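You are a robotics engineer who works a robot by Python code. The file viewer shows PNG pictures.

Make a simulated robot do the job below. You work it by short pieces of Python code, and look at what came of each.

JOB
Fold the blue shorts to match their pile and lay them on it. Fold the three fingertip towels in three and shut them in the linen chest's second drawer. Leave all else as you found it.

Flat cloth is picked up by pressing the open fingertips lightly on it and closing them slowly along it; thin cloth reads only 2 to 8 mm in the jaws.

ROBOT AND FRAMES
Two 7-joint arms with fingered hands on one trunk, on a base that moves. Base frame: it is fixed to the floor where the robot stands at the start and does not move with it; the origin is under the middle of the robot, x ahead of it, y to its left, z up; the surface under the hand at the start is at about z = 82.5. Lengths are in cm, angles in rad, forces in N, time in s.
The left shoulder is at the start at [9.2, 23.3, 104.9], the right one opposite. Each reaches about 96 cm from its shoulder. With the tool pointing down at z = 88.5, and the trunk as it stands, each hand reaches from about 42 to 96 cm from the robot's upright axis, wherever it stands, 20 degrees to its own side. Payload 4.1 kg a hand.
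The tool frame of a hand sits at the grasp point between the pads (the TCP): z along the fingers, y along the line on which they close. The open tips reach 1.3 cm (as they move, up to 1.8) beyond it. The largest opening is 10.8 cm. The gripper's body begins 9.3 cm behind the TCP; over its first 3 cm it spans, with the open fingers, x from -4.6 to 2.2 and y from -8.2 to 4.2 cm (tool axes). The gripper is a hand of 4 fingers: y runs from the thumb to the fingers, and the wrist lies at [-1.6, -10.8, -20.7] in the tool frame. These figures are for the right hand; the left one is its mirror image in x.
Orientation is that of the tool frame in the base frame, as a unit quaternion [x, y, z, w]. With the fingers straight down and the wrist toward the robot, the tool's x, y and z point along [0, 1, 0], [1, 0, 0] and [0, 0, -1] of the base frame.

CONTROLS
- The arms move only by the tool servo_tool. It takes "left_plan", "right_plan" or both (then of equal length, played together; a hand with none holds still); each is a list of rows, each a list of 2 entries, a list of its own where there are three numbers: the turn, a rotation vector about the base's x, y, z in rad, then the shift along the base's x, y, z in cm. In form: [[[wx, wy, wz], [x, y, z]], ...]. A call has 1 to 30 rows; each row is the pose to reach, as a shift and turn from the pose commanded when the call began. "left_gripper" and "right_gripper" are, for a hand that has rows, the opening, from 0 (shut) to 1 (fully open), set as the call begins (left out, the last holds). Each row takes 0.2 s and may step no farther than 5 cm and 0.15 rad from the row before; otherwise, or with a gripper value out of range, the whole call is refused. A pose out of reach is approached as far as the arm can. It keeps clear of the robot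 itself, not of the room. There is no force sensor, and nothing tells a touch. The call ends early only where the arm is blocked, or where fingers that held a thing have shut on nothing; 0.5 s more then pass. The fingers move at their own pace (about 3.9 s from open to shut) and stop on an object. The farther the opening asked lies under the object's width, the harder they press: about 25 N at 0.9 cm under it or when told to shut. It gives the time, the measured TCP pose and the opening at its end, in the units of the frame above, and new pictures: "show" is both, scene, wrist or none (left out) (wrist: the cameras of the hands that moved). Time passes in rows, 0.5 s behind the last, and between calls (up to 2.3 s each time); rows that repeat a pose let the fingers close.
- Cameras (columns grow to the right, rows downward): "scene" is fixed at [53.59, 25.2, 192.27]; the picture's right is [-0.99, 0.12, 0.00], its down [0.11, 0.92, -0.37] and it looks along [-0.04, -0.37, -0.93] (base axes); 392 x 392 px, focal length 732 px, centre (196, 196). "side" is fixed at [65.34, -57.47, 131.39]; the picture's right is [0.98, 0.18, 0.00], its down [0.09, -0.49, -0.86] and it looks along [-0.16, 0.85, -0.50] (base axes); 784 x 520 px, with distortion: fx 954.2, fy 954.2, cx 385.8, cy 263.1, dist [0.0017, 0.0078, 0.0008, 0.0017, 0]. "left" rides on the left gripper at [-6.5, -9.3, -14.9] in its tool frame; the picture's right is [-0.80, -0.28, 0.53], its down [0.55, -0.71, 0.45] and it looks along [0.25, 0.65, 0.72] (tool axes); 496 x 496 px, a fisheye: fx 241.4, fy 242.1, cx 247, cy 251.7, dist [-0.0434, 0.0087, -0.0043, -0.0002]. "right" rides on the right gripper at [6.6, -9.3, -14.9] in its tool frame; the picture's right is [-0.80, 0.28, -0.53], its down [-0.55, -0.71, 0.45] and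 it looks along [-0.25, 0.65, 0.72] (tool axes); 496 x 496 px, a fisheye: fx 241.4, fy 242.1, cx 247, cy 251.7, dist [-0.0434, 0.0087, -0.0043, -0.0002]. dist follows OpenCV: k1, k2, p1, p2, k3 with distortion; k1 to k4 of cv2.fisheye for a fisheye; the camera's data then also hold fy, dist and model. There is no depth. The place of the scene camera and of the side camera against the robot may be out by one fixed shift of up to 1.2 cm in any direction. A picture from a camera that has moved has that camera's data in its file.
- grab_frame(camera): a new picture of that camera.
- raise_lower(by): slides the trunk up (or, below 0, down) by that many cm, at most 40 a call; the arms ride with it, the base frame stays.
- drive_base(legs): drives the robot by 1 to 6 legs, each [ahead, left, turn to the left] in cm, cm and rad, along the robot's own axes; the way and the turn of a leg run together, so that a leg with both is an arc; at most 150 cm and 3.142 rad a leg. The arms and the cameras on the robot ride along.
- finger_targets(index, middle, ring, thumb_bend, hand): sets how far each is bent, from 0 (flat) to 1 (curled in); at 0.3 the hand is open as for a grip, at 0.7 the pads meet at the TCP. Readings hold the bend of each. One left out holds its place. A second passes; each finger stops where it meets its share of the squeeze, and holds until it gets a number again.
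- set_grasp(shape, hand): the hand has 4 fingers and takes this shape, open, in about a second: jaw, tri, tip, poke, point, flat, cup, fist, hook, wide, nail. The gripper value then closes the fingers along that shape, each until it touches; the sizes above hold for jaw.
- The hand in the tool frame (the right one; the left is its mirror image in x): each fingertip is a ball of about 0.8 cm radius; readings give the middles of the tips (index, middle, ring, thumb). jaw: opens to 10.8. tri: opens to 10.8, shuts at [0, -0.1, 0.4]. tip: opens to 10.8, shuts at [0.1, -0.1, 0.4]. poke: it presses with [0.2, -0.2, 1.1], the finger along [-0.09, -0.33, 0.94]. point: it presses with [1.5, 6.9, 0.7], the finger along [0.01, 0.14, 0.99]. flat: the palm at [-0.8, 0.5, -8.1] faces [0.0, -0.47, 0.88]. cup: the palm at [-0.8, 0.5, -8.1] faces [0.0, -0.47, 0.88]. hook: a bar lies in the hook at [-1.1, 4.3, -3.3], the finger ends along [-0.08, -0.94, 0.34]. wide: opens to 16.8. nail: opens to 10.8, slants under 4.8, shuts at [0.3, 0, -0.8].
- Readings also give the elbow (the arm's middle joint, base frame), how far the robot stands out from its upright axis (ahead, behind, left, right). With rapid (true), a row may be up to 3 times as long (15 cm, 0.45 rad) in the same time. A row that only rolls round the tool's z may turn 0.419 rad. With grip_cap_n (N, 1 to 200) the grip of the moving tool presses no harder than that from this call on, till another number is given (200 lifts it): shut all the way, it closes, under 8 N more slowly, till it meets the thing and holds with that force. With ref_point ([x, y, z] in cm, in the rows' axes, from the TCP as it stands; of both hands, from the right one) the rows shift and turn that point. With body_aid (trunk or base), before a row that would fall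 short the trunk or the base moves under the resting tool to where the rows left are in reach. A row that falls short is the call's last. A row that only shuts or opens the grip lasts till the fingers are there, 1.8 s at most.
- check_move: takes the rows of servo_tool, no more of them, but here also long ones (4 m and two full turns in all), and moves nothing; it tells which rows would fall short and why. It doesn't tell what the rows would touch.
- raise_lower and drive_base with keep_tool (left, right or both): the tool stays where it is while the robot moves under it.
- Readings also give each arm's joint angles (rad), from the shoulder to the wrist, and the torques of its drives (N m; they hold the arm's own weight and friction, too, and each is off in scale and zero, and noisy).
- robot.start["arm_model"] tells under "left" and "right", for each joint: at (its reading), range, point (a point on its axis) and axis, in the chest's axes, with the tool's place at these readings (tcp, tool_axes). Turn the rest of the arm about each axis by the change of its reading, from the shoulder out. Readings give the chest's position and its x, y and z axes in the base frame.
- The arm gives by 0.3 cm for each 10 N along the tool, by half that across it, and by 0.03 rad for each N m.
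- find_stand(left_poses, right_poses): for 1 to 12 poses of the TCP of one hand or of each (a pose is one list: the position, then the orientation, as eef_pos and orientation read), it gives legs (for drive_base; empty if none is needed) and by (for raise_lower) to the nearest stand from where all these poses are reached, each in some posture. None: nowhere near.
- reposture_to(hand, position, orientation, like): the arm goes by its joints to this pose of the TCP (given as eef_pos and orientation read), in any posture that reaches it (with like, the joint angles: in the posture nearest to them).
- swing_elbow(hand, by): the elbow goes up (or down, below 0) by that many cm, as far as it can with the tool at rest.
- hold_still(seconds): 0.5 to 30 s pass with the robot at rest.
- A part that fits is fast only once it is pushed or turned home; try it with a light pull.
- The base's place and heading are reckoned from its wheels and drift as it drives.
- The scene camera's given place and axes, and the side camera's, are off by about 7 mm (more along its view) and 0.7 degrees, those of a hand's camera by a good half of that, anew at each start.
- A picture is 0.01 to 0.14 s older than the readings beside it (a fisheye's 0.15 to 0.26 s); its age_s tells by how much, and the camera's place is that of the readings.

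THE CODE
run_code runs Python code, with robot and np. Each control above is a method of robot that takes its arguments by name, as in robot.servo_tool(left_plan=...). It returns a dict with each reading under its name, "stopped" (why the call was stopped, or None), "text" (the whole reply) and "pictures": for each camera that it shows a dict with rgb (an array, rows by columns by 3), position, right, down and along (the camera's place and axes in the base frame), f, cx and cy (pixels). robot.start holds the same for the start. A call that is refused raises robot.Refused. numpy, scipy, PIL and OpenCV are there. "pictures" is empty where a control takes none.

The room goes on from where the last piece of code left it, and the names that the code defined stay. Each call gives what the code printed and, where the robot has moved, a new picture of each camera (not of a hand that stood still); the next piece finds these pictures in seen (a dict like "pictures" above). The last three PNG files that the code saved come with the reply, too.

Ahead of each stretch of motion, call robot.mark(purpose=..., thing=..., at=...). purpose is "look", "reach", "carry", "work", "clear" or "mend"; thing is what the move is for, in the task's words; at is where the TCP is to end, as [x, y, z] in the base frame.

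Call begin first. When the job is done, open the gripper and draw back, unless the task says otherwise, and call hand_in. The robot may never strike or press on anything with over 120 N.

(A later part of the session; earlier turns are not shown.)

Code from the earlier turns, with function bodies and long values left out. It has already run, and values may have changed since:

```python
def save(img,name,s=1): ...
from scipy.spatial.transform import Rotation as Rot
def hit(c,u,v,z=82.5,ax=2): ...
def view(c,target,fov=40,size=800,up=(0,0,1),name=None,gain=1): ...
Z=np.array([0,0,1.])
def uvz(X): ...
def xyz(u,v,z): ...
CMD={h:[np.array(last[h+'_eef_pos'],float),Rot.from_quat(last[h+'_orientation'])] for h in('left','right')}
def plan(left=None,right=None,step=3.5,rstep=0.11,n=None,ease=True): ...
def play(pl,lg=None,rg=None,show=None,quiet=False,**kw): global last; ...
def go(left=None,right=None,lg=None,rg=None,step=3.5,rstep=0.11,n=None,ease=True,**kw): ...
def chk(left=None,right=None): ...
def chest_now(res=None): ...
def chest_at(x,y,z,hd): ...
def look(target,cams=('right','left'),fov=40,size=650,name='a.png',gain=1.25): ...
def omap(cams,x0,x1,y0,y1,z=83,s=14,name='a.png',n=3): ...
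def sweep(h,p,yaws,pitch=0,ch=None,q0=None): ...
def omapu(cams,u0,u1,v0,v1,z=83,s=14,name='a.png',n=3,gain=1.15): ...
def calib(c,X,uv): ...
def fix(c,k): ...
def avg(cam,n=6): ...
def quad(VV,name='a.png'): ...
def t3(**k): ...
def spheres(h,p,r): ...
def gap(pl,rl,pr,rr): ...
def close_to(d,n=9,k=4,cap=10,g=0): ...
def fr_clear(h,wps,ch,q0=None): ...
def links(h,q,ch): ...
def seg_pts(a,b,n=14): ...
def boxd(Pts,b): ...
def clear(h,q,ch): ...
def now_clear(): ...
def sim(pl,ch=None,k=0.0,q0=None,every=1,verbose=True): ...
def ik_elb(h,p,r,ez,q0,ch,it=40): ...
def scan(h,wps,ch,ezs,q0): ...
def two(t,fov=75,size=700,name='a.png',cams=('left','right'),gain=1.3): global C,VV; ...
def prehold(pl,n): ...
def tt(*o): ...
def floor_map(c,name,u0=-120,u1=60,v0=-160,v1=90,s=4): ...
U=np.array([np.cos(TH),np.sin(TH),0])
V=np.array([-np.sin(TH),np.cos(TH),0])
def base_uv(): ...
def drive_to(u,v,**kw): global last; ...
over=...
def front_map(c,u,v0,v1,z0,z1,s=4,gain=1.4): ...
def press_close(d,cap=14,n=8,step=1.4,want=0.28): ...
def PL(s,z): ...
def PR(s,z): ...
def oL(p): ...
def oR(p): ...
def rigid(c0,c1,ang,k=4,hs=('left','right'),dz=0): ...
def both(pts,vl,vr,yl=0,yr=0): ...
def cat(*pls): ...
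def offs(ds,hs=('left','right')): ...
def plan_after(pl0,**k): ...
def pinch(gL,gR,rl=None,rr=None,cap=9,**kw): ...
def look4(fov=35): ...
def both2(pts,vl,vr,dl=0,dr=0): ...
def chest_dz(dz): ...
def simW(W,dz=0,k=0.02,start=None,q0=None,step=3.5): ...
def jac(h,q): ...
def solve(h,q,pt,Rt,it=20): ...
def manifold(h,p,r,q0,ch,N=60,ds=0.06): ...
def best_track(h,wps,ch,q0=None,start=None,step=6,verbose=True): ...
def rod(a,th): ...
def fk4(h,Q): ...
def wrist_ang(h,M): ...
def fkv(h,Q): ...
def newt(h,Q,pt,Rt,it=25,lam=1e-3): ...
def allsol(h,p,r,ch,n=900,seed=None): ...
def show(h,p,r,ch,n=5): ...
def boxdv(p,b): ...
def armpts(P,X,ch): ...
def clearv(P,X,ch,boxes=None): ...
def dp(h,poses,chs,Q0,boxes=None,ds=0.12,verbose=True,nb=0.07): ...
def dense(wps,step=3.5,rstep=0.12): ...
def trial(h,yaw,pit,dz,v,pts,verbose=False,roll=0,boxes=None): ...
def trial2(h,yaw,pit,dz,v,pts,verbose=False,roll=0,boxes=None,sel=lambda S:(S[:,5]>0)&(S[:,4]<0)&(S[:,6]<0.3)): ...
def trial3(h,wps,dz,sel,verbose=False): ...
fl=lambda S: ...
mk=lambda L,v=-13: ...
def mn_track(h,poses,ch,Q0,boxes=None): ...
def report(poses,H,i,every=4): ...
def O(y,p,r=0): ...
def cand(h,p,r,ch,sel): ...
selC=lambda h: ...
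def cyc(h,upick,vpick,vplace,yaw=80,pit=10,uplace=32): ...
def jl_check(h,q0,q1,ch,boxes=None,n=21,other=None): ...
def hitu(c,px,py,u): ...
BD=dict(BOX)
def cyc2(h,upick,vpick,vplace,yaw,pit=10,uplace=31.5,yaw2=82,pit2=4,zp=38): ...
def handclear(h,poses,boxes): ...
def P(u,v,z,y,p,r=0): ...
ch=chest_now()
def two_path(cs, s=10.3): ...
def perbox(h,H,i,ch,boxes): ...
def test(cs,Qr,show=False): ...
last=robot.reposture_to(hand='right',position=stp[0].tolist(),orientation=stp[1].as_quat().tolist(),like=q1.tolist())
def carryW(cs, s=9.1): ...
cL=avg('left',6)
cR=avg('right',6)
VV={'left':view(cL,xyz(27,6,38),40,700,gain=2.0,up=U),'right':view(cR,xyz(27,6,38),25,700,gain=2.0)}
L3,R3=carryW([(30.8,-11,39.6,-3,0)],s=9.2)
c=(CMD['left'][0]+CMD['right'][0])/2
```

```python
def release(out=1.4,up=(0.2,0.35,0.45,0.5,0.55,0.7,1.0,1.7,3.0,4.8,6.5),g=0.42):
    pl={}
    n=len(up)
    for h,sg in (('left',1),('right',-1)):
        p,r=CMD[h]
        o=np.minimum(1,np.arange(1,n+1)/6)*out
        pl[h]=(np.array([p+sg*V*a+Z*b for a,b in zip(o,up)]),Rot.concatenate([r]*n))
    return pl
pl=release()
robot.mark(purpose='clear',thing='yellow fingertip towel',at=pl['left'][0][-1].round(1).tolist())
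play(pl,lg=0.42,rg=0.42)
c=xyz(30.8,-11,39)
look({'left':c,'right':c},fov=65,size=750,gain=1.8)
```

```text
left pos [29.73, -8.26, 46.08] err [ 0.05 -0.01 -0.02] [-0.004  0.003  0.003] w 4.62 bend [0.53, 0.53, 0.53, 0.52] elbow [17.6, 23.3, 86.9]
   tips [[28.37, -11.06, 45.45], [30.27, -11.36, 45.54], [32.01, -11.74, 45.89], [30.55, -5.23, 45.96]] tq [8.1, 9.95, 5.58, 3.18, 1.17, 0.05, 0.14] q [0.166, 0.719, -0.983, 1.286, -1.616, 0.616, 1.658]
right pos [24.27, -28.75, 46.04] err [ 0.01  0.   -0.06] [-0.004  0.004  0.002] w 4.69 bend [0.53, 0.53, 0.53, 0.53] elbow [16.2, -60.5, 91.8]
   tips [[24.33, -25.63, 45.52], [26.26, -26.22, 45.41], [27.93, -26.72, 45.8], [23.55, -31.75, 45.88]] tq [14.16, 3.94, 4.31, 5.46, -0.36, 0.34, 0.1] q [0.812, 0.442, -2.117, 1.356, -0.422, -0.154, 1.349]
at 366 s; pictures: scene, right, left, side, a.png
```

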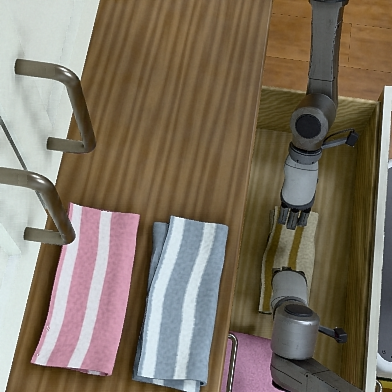

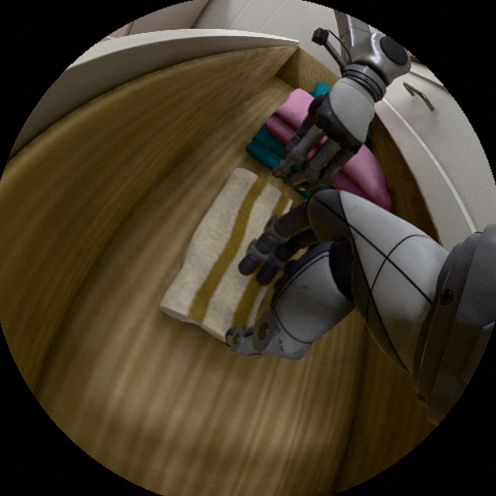

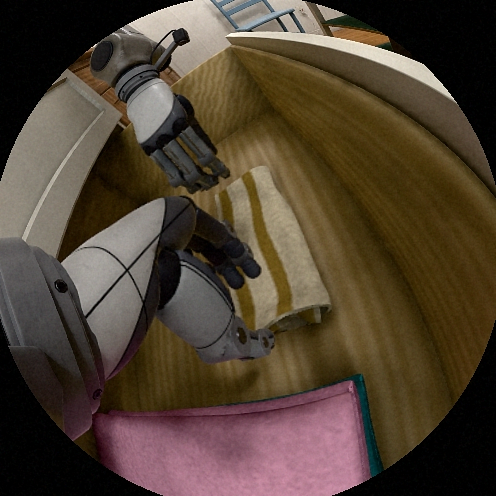

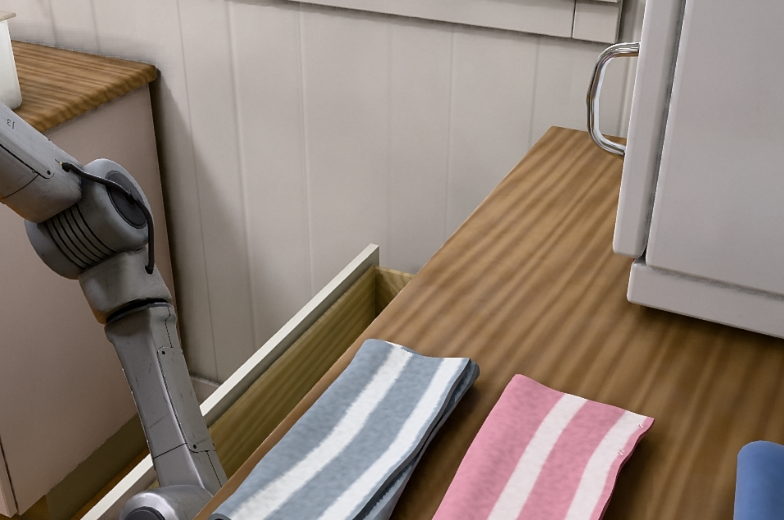

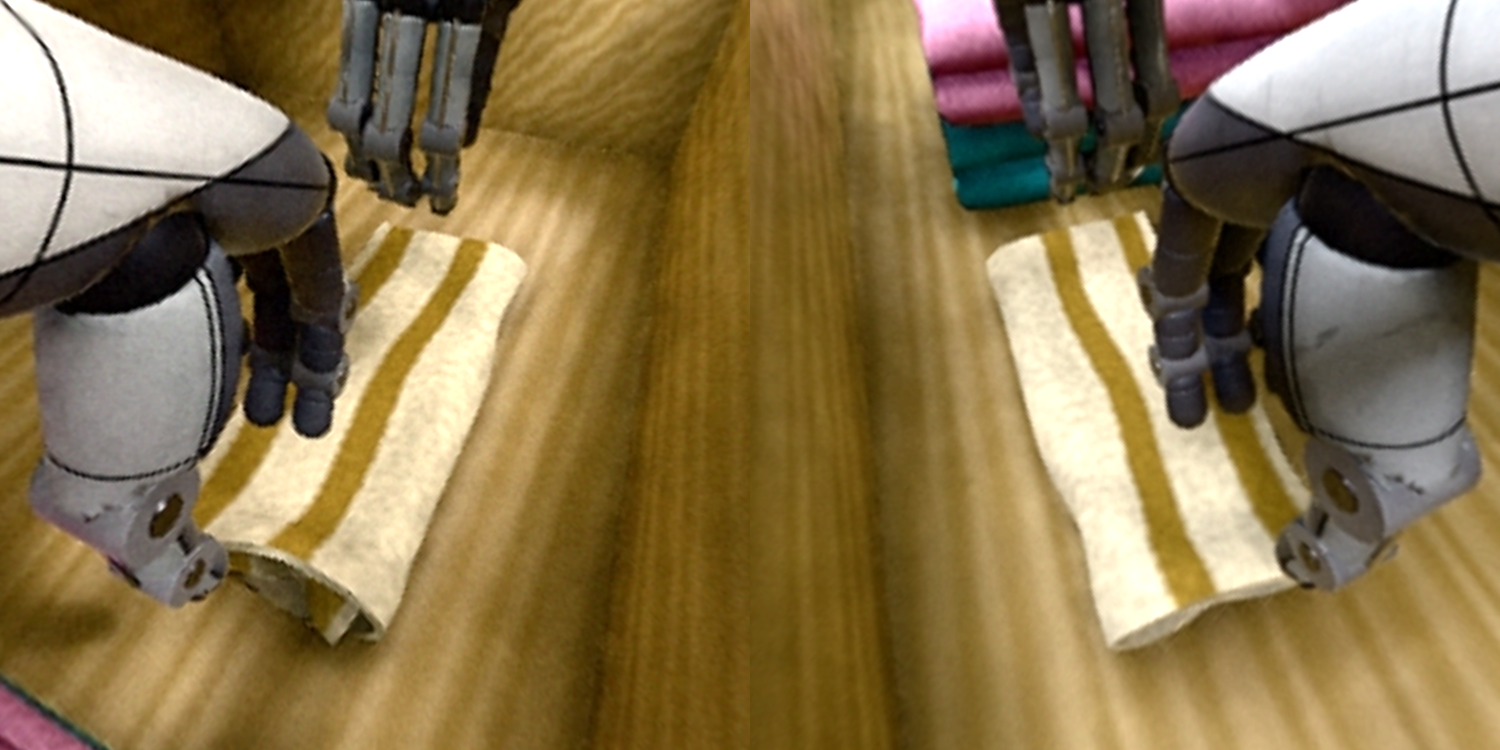

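```python
look({'left':xyz(30,1,39),'right':xyz(30,-23,39)},fov=32,size=750,gain=2.0)
omapu(['scene','left','right'],20,42,-28,6,z=38.6,s=17,name='b.png',gain=1.7)
```

```text
at 366 s; pictures: a.png, b.png
```

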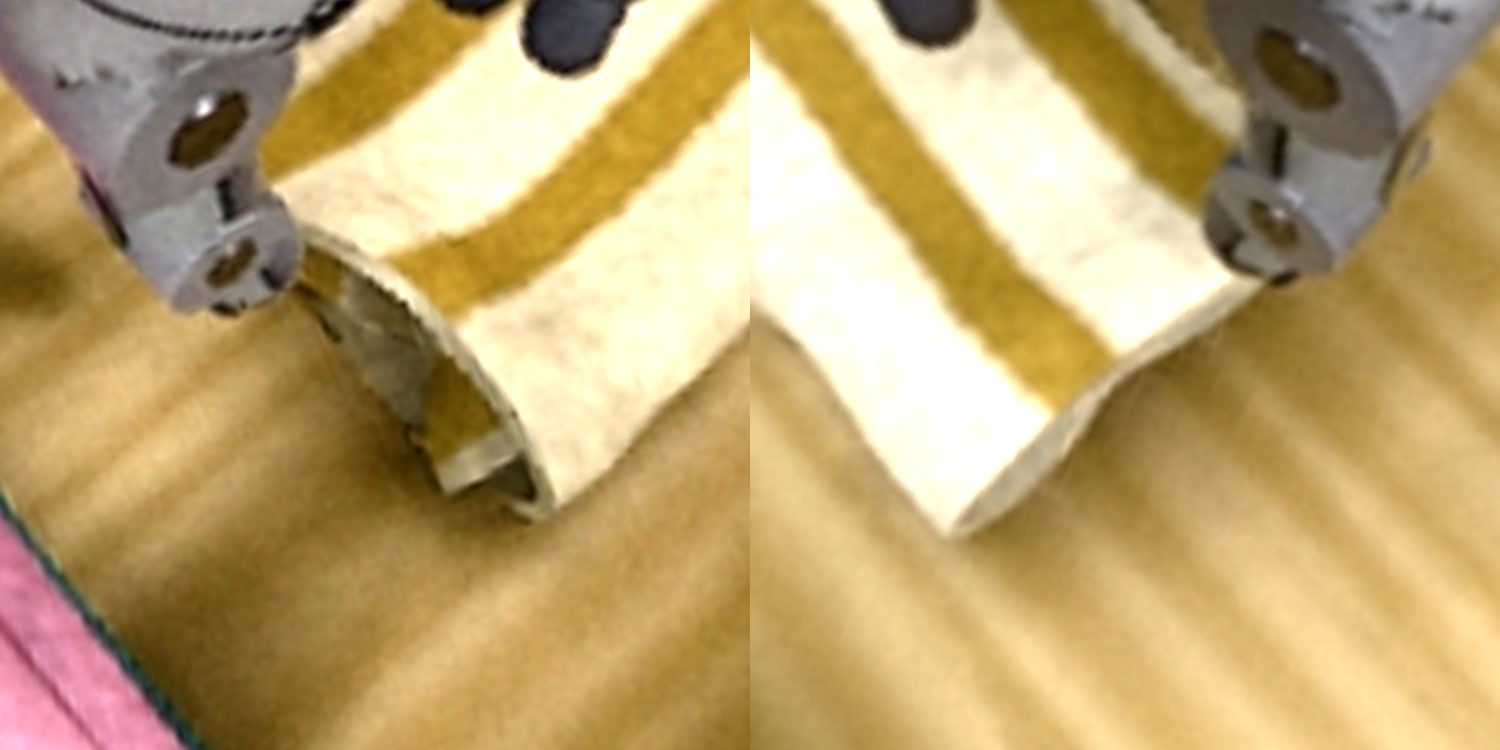

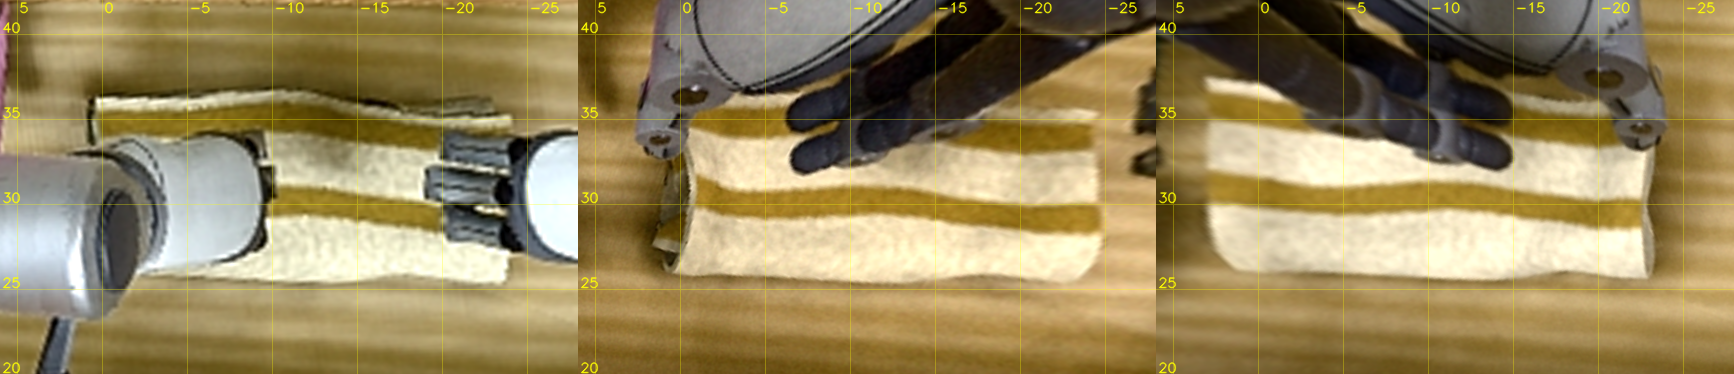

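```python
omapu(['scene'],41,76,-8,30,z=83.4,s=22,name='a.png')
ch=chest_now()
def simboth(WL,WR,skip=0,show=False):
    for h,W in (('left',WL),('right',WR)):
        poses=dense([tuple(CMD[h])]+W); mm,cc,j,H=mn_track(h,poses,ch,[last[h+'_joint angles']],BD); print(h,'m',mm.round(2),perbox(h,H,0,ch,BD),'n',len(poses),'hand',round(handclear(h,poses[skip:],{k:b for k,b in BD.items() if k!='counter'}),1),H[-1][0][0].round(2),H[-1][3][0].round(0))
        if show: report(poses,H,0,4)
for yl in (-88,-80,-72):
    WL=[P(30.8,6,60,-85,3),P(32.3,13,78,-83,6),P(36,18,87.5,yl,8),P(45,21,89.5,yl,8),P(50.2,22.2,86.3,yl,8),P(50.2,22.2,84,yl,8)]
    WR=[P(30.8,-15,60,86,3),P(32.3,-8,78,86,6),P(36,-4,87.5,86,8),P(45,-1,89.5,87,8),P(50.2,0,86.3,88,8),P(50.2,0,84,88,8)]
    simboth(WL,WR)
```

```text
left m [0.59] {'fridge': (5.7, 20), 'fhandle': (1.4, 20), 'counter': (5.2, 7), 'thandle': (3.2, 2)} n 22 hand 2.5 [ 0.51  1.23 -0.66  1.24 -0.98  1.37  1.45] [ 18.  38. 106.]
right m [0.39] {'counter': (3.5, 4), 'table': (5.3, 3), 'dside': (5.6, 0)} n 22 hand 4.9 [ 1.68  0.34 -2.08  1.53  0.2   0.1   1.48] [ 43. -41. 121.]
left m [0.59] {'fhandle': (3.1, 20), 'counter': (5.2, 7), 'thandle': (3.2, 2)} n 22 hand 2.5 [ 0.45  1.26 -0.64  1.31 -0.96  1.24  1.56] [ 17.  39. 107.]
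right m [0.39] {'counter': (3.5, 4), 'table': (5.3, 3), 'dside': (5.6, 0)} n 22 hand 4.9 [ 1.68  0.34 -2.08  1.53  0.2   0.1   1.48] [ 43. -41. 121.]
left m [0.58] {'fhandle': (5.0, 20), 'counter': (5.2, 7), 'thandle': (3.2, 2)} n 22 hand 2.5 [ 0.4   1.3  -0.62  1.38 -0.94  1.11  1.66] [ 15.  40. 108.]
right m [0.39] {'counter': (3.5, 4), 'table': (5.3, 3), 'dside': (5.6, 0)} n 22 hand 4.9 [ 1.68  0.34 -2.08  1.53  0.2   0.1   1.48] [ 43. -41. 121.]
at 366 s; pictures: a.png
```

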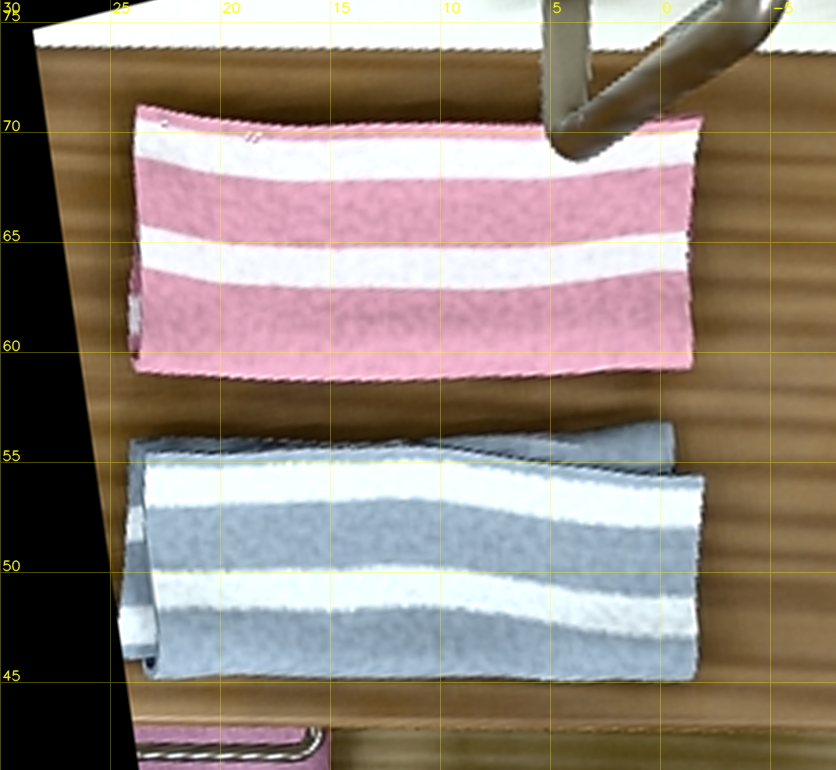

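```python
rl=O(-78,8); rr=O(88,8)
WL=[P(30.6,5,60,-85,2),P(31.8,12,78,-83,5),P(36,17.5,87.5,-80,7),(xyz(45,21,89.5),rl),(xyz(50.0,22.6,86.3),rl)]
WR=[P(30.6,-16,60,86,2),P(31.8,-9,78,86,5),P(36,-4.5,87.5,86,7),(xyz(45,-1,89.5),rr),(xyz(50.0,0.6,86.3),rr)]
simboth(WL,WR); a=chk(left=WL,right=WR); assert 'short' not in a['text']
robot.mark(purpose='reach',thing='blue-grey fingertip towel',at=WL[-1][0].round(1).tolist())
pl=plan(left=WL,right=WR,step=3.6); print(len(pl['left'][0]))
play(pl,lg=0.46,rg=0.46)
now_clear(); over(z=83.2)
```

```text
left m [0.55] {'fhandle': (3.7, 20), 'counter': (5.0, 7), 'thandle': (3.1, 2)} n 21 hand 2.5 [ 0.45  1.31 -0.62  1.35 -0.93  1.23  1.6 ] [ 16.  40. 108.]
right m [0.37] {'counter': (3.6, 4), 'table': (5.3, 3), 'dside': (5.6, 0)} n 21 hand 4.9 [ 1.74  0.34 -2.08  1.56  0.22  0.11  1.5 ] [ 43. -41. 123.]
every row is in reach
left fingertips at the last pose, as now bent (base frame): [[53.1, 6.1, 86.2], [55.0, 6.0, 86.3], [56.8, 5.9, 86.6], [54.6, 12.1, 85.6]]
right fingertips at the last pose, as now bent (base frame): [[48.5, -9.0, 86.3], [50.3, -9.5, 86.3], [52.0, -10.1, 86.7], [47.9, -15.2, 85.6]]
20
left pos [54.15, 9.13, 86.2] err [ 0.04  0.05 -0.1 ] [-0.002  0.007  0.   ] w 4.93 bend [0.52, 0.52, 0.52, 0.51] elbow [25.1, 34.4, 108.8]
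   tips [[53.15, 5.9, 86.15], [54.96, 5.86, 86.27], [56.76, 5.68, 86.57], [54.58, 12.34, 85.45]] tq [11.85, 20.9, 9.97, 0.44, 2.11, 0.0, 0.04] q [0.44, 1.321, -0.621, 1.368, -0.923, 1.218, 1.604]
right pos [48.54, -12.22, 86.25] err [ 0.05 -0.03 -0.05] [-0.002 -0.001 -0.001] w 4.97 bend [0.52, 0.52, 0.52, 0.51] elbow [31.3, -50.6, 123.7]
   tips [[48.57, -8.88, 86.28], [50.4, -9.36, 86.31], [52.17, -9.92, 86.58], [47.84, -15.45, 85.55]] tq [22.5, 9.79, 7.76, -0.64, 0.02, 0.18, 0.12] q [1.737, 0.349, -2.073, 1.571, 0.185, 0.096, 1.529]
left {'fhandle': 3.9}
right {}
at 371 s; pictures: scene, right, left, side, a.png
```

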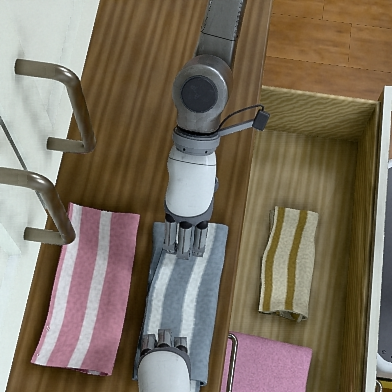

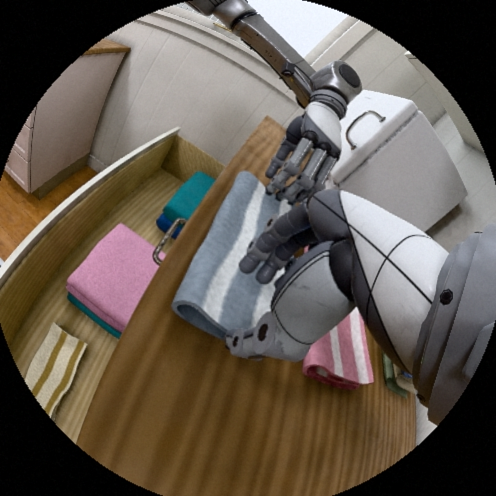

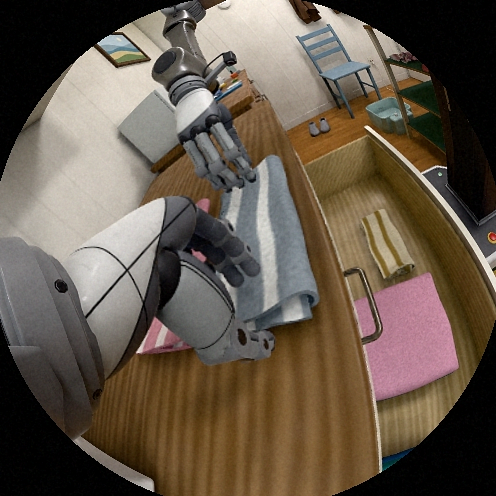

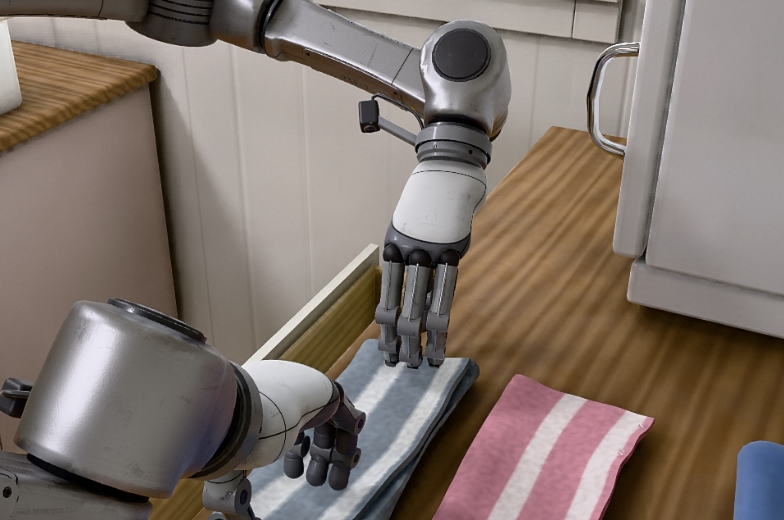

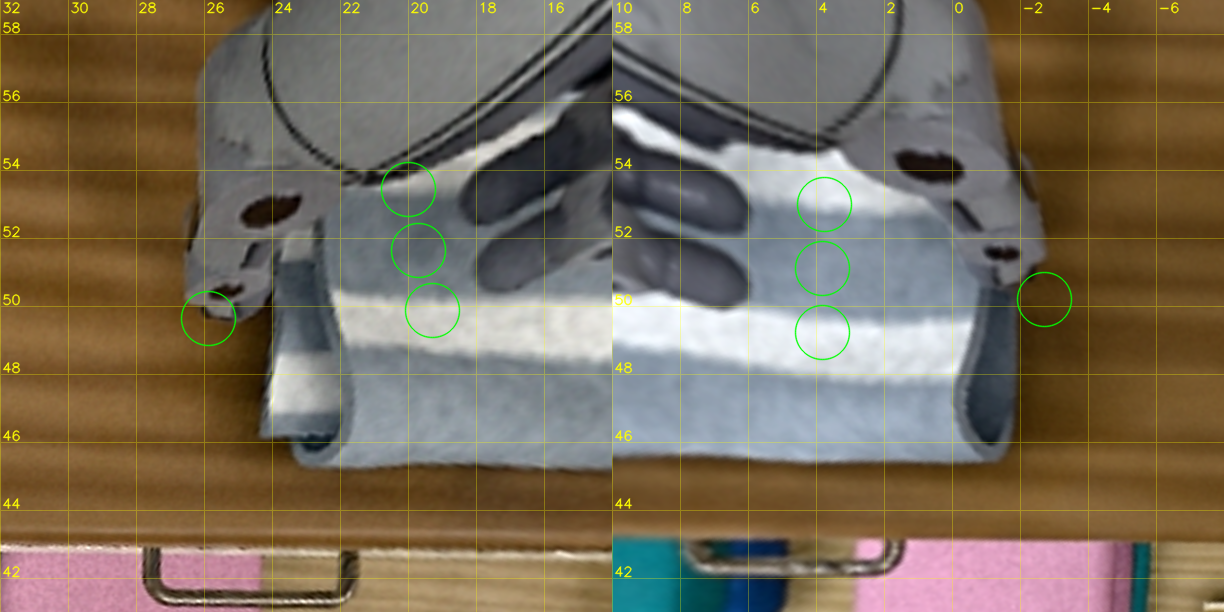

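```python
robot.mark(purpose='reach',thing='blue-grey fingertip towel',at=xyz(50.1,22.1,83.8).round(1).tolist())
go(left=[(xyz(50.1,22.1,83.8),rl)],right=[(xyz(50.0,0.35,83.8),rr)],step=1.2)
e={h:last[h+'_eef_pos'][2]-CMD[h][0][2] for h in CMD}; print(e)
if all(0.3<x<0.75 for x in e.values()):
    robot.mark(purpose='work',thing='blue-grey fingertip towel',at=xyz(50.4,20.3,83.85).round(1).tolist())
    close_to({'left':(xyz(50.4,20.3,83.85),O(-79,11)),'right':(xyz(50.1,2.15,83.85),O(88,11))},n=10,k=7,cap=9)
look4(fov=40)
```

```text
left pos [54.15, 8.68, 84.22] err [0.07 0.11 0.42] [0.001 0.003 0.001] w 4.93 bend [0.52, 0.52, 0.52, 0.5] elbow [25.4, 33.9, 107.7]
   tips [[53.03, 5.54, 84.28], [54.96, 5.41, 84.28], [56.76, 5.23, 84.58], [54.56, 11.96, 83.47]] tq [9.24, 16.11, 6.17, 0.28, 0.2, -0.02, 0.06] q [0.436, 1.288, -0.639, 1.346, -0.941, 1.197, 1.583]
right pos [48.47, -12.41, 84.22] err [0.04 0.02 0.42] [-0.003 -0.003 -0.001] w 5.08 bend [0.51, 0.51, 0.52, 0.51] elbow [31.4, -50.6, 121.7]
   tips [[48.54, -9.0, 84.31], [50.33, -9.55, 84.28], [52.1, -10.11, 84.55], [47.83, -15.5, 83.52]] tq [18.24, 5.86, 2.89, 0.63, -0.15, 0.15, 0.12] q [1.689, 0.335, -2.073, 1.543, 0.176, 0.087, 1.503]
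{'left': np.float64(0.4200000000000017), 'right': np.float64(0.4200000000000017)}
left pos [54.04, 6.66, 84.37] err [ 0.13 -0.09  0.52] [-0.007 -0.006  0.007] w 0.8 bend [0.67, 0.67, 0.7, 0.65] elbow [25.4, 33.5, 106.6]
   tips [[53.07, 5.61, 84.06], [55.01, 5.3, 84.23], [56.85, 5.73, 84.42], [54.17, 7.91, 83.84]] tq [6.97, 19.2, 5.32, -1.39, -2.1, 0.17, 0.0] q [0.426, 1.258, -0.623, 1.356, -0.909, 1.187, 1.566]
right pos [49.04, -10.54, 84.35] err [0.05 0.18 0.5 ] [ 0.006 -0.007  0.   ] w 0.73 bend [0.67, 0.67, 0.7, 0.65] elbow [31.5, -50.7, 119.5]
   tips [[48.51, -9.24, 84.1], [50.27, -9.64, 84.17], [51.93, -10.8, 84.41], [48.66, -11.84, 83.78]] tq [16.75, 8.55, 1.38, 1.07, -0.3, 0.12, 0.02] q [1.632, 0.323, -2.011, 1.511, 0.162, 0.077, 1.47]
at 375 s; pictures: scene, right, left, side, a.png
```

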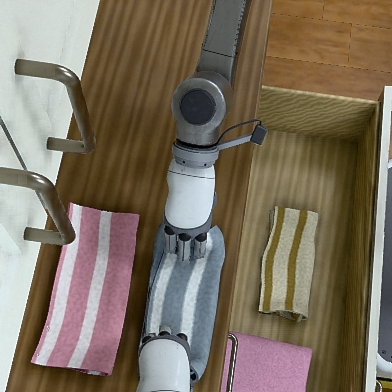

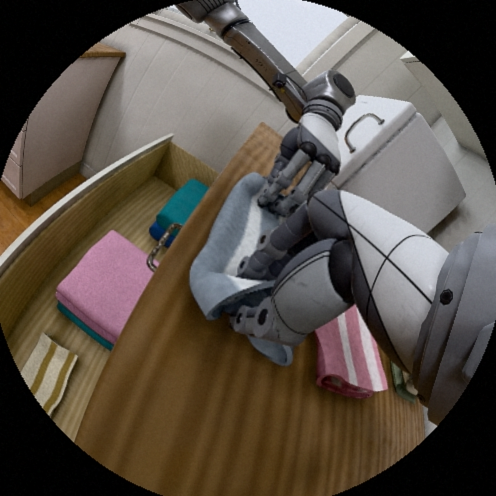

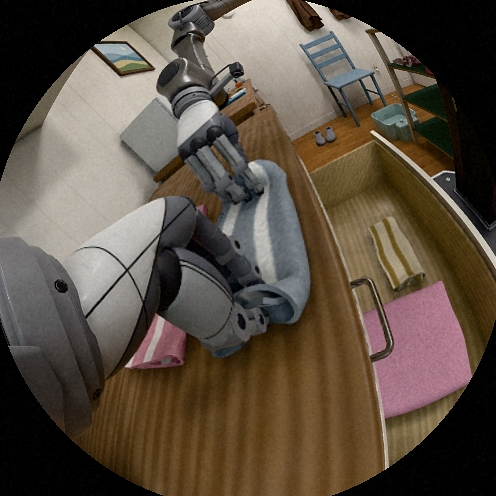

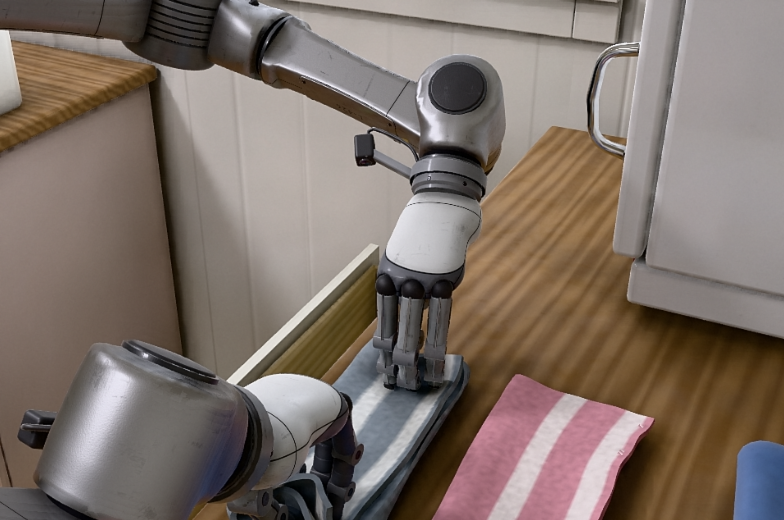

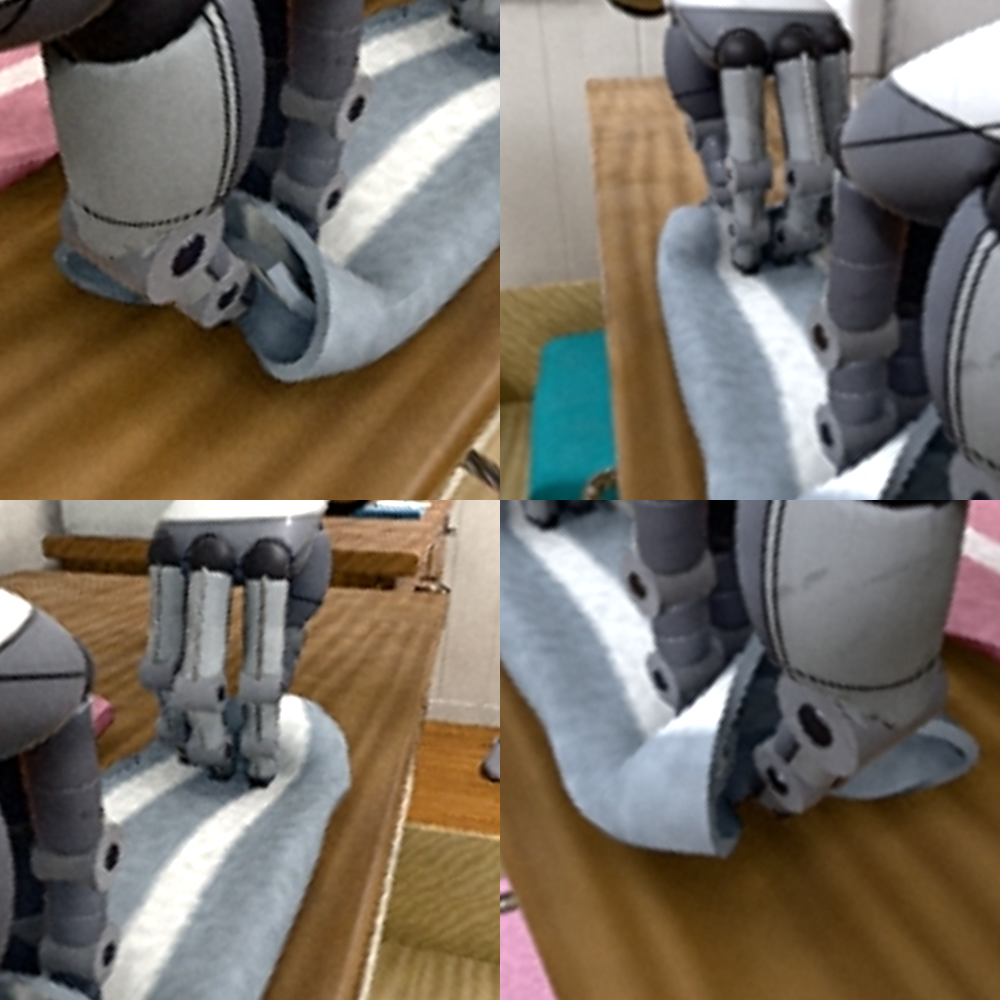

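```python
def carry2(cs,s,yl,yr):
    return [P(u,v+s,z,yl,p) for u,v,z,p in cs],[P(u,v-s,z,yr,p) for u,v,z,p in cs]
L1,R1=carry2([(50.1,11.1,86.5,11),(46.5,9.5,89.3,10)],9.05,-80,88)
L2,R2=carry2([(39,6,89.5,9),(34.5,4,87,8),(32,2,78,6),(30.8,-4,60,3),(30.8,-10.5,50,0),(30.8,-11.2,44,-2)],9.05,-81,87)
simboth(L1+L2,R1+R2,4); a=chk(left=L1+L2,right=R1+R2); assert 'short' not in a['text']
robot.mark(purpose='carry',thing='blue-grey fingertip towel',at=L1[-1][0].round(1).tolist())
go(left=L1,right=R1,step=2.0)
c=(CMD['left'][0]+CMD['right'][0])/2
look({'left':c,'right':c},fov=60,size=750)
```

```text
left m [0.52] {'fhandle': (3.8, 1), 'counter': (5.7, 15), 'thandle': (3.6, 21)} n 24 hand 3.2 [ 0.17  0.66 -1.01  1.21 -1.57  0.54  1.65] [11. 25. 86.]
right m [0.38] {'counter': (3.1, 18), 'table': (5.4, 19), 'dside': (4.6, 23)} n 24 hand 4.0 [ 0.73  0.4  -2.04  1.23 -0.46 -0.07  1.31] [ 29. -53.  89.]
every row is in reach
left fingertips at the last pose, as now bent (base frame): [[28.3, -10.8, 43.5], [30.1, -11.2, 43.6], [32.0, -10.9, 43.9], [29.4, -8.5, 43.7]]
right fingertips at the last pose, as now bent (base frame): [[24.0, -26.2, 43.5], [25.9, -26.6, 43.6], [27.4, -27.7, 43.9], [24.1, -28.9, 43.8]]
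left pos [49.77, 6.03, 89.3] err [ 0.07 -0.03  0.  ] [-0.002  0.001  0.001] w 0.56 bend [0.69, 0.68, 0.71, 0.66] elbow [23.0, 36.1, 110.5]
   tips [[48.87, 5.24, 88.98], [50.71, 4.87, 89.0], [52.53, 5.39, 89.35], [49.83, 7.28, 88.84]] tq [10.36, 20.48, 10.11, -0.59, 1.79, 0.02, -0.04] q [0.356, 1.391, -0.548, 1.581, -0.892, 1.15, 1.681]
right pos [45.12, -11.38, 89.28] err [ 0.05  0.06 -0.02] [ 0.001 -0.002 -0.003] w 0.63 bend [0.68, 0.67, 0.71, 0.66] elbow [30.6, -52.4, 125.3]
   tips [[44.43, -10.12, 88.98], [46.45, -10.59, 89.17], [47.96, -11.84, 89.2], [44.72, -12.58, 88.75]] tq [22.8, 9.41, 7.4, -0.16, 0.01, 0.17, 0.16] q [1.759, 0.415, -2.019, 1.735, 0.173, -0.009, 1.538]
at 377 s; pictures: scene, right, left, side, a.png
```

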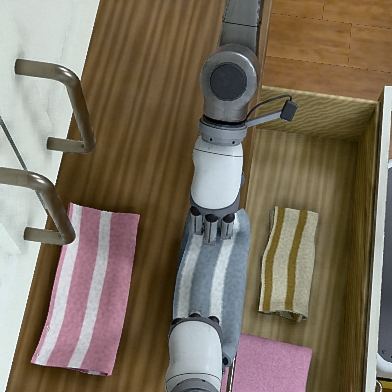

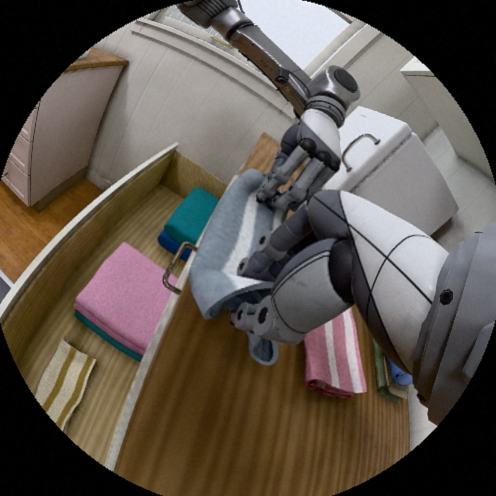

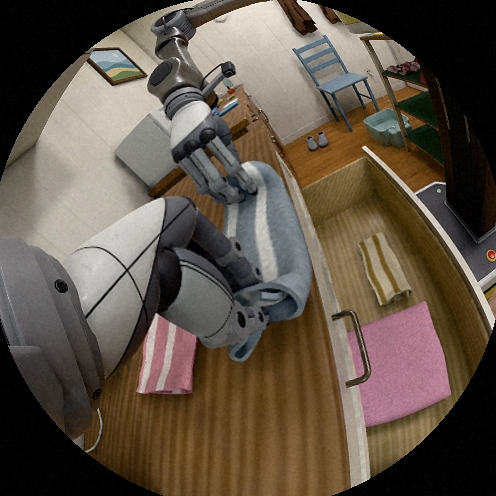

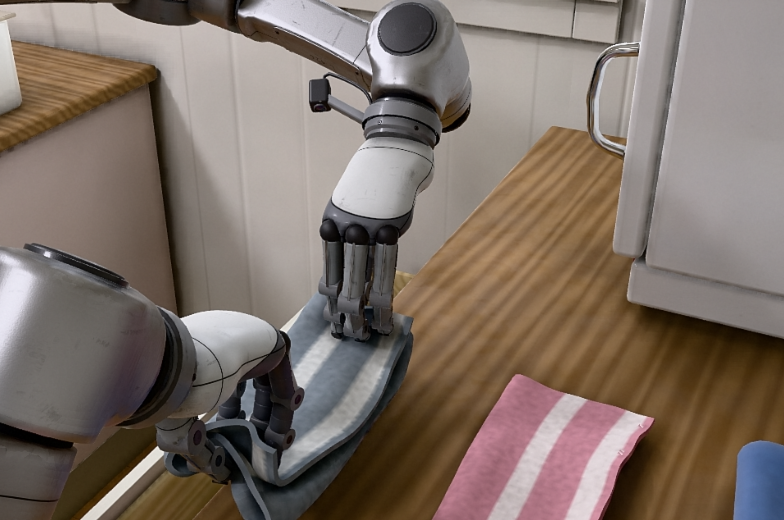

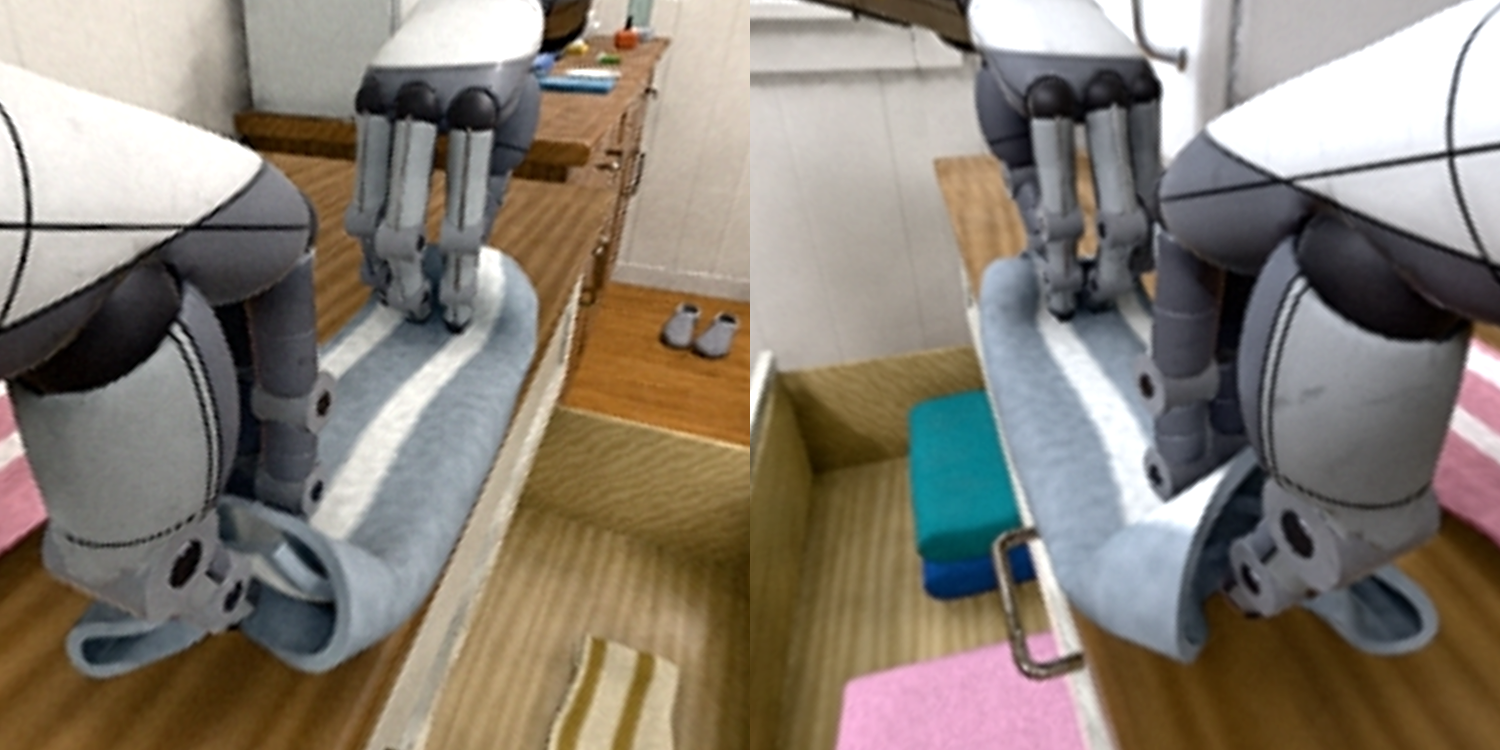

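```python
L2,R2=carry2([(39,6,89.5,9),(34.5,4,87,8),(32,2,78,6),(30.8,-4,60,3),(30.7,-10.5,50,0),(30.7,-11.2,44,-2)],9.05,-81,87)
L3,R3=carry2([(30.7,-11.2,41.0,-2)],9.15,-81,87)
simboth(L2+L3,R2+R3,2)
pl=plan(left=L2,right=R2,step=3.3); pl=plan_after(pl,left=L3,right=R3,step=1.2); print(len(pl['left'][0]))
robot.mark(purpose='carry',thing='blue-grey fingertip towel',at=L3[-1][0].round(1).tolist())
play(pl)
c=(CMD['left'][0]+CMD['right'][0])/2
look({'left':c,'right':c},fov=60,size=750,gain=1.8)
```

```text
left m [0.52] {'counter': (5.7, 11), 'dfront': (5.1, 21), 'pile': (3.8, 21), 'thandle': (3.7, 18)} n 22 hand 2.8 [ 0.15  0.58 -0.97  1.07 -1.51  0.55  1.49] [11. 23. 84.]
right m [0.38] {'counter': (3.2, 15), 'table': (5.4, 16), 'dside': (3.1, 21)} n 22 hand 3.6 [ 0.64  0.36 -1.97  1.09 -0.48  0.01  1.24] [ 26. -52.  87.]
25
left pos [29.05, -10.12, 41.16] err [-0.11 -0.3   0.16] [-0.011  0.004  0.003] w 0.14 bend [0.68, 0.68, 0.71, 0.67] elbow [15.7, 19.3, 84.0]
   tips [[28.02, -10.77, 40.7], [29.98, -11.21, 40.65], [31.84, -10.66, 41.25], [29.2, -8.96, 40.9]] tq [6.27, 13.49, 5.03, 0.6, -0.45, -0.4, -0.07] q [0.136, 0.579, -0.958, 1.075, -1.504, 0.555, 1.48]
right pos [24.36, -27.2, 41.18] err [-0.12  0.32  0.18] [0.007 0.002 0.001] w 0.53 bend [0.68, 0.68, 0.71, 0.67] elbow [11.9, -57.3, 87.0]
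   tips [[23.71, -26.11, 40.64], [25.68, -26.47, 40.83], [27.23, -27.67, 41.18], [23.98, -28.54, 40.9]] tq [11.62, 7.22, 1.79, 2.17, -0.27, -0.16, -0.02] q [0.641, 0.358, -1.963, 1.093, -0.497, 0.003, 1.255]
at 382 s; pictures: scene, right, left, side, a.png
```

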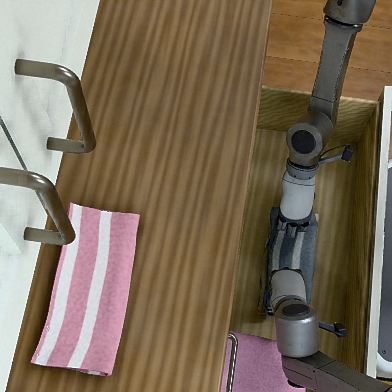

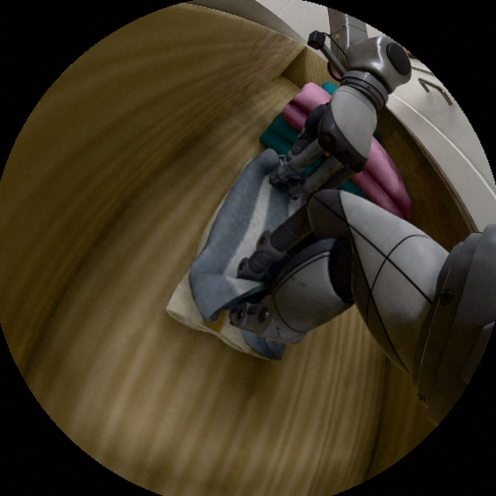

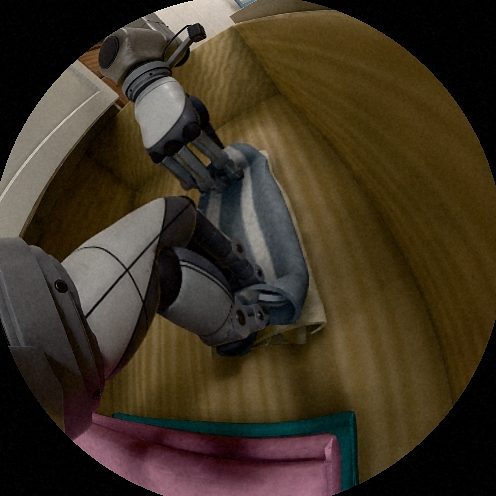

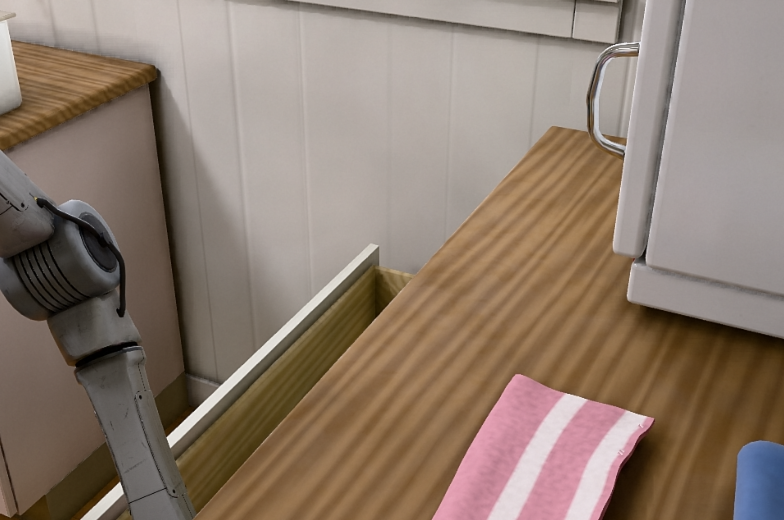

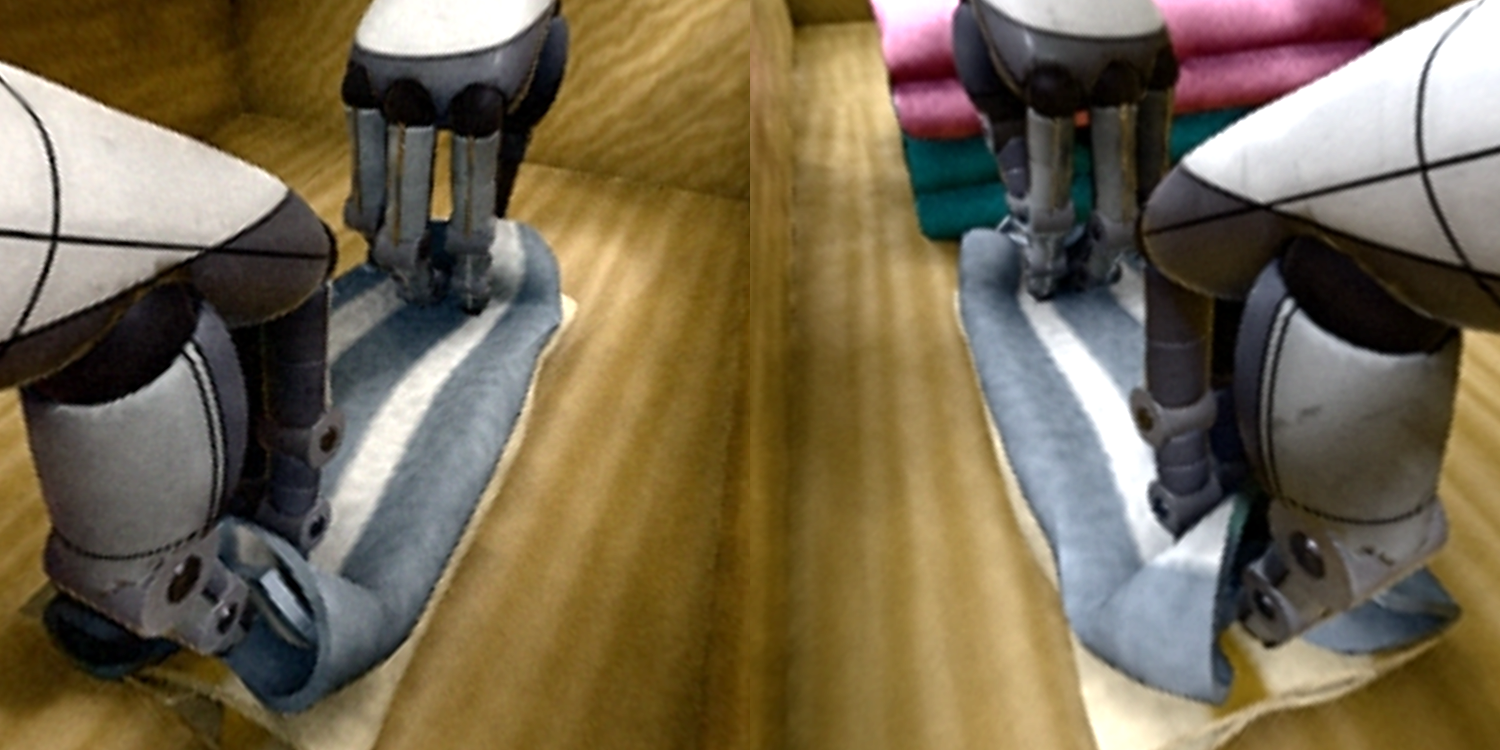

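```python
pl=release(out=1.4,up=(0.2,0.35,0.45,0.55,0.65,0.8,1.1,1.8,3.0,4.8,6.5))
robot.mark(purpose='clear',thing='blue-grey fingertip towel',at=pl['left'][0][-1].round(1).tolist())
play(pl,lg=0.44,rg=0.44)
look({'left':xyz(30.8,-6,40),'right':xyz(30.8,-17,40)},fov=60,size=750,gain=1.8)
omapu(['scene','left','right'],20,42,-28,6,z=40.5,s=17,name='b.png',gain=1.7)
```

```text
left pos [29.53, -8.43, 47.53] err [0.01 0.04 0.03] [-0.001  0.002  0.005] w 4.76 bend [0.52, 0.52, 0.53, 0.52] elbow [17.6, 24.5, 87.9]
   tips [[28.42, -11.38, 47.06], [30.21, -11.65, 47.05], [31.91, -11.95, 47.33], [30.13, -5.3, 47.35]] tq [7.1, 9.24, 5.65, 2.98, 1.32, -0.02, 0.06] q [0.161, 0.756, -1.0, 1.351, -1.627, 0.56, 1.759]
right pos [24.11, -28.95, 47.49] err [-0.02 -0.08 -0.01] [-0.001  0.003 -0.001] w 4.93 bend [0.52, 0.53, 0.52, 0.52] elbow [16.1, -61.6, 92.6]
   tips [[24.29, -25.71, 46.99], [25.88, -26.25, 46.96], [27.72, -26.74, 47.35], [23.41, -32.18, 47.29]] tq [14.78, 4.52, 4.05, 5.92, -0.36, 0.36, 0.13] q [0.82, 0.475, -2.103, 1.403, -0.445, -0.15, 1.342]
at 385 s; pictures: scene, right, left, side, a.png, b.png
```

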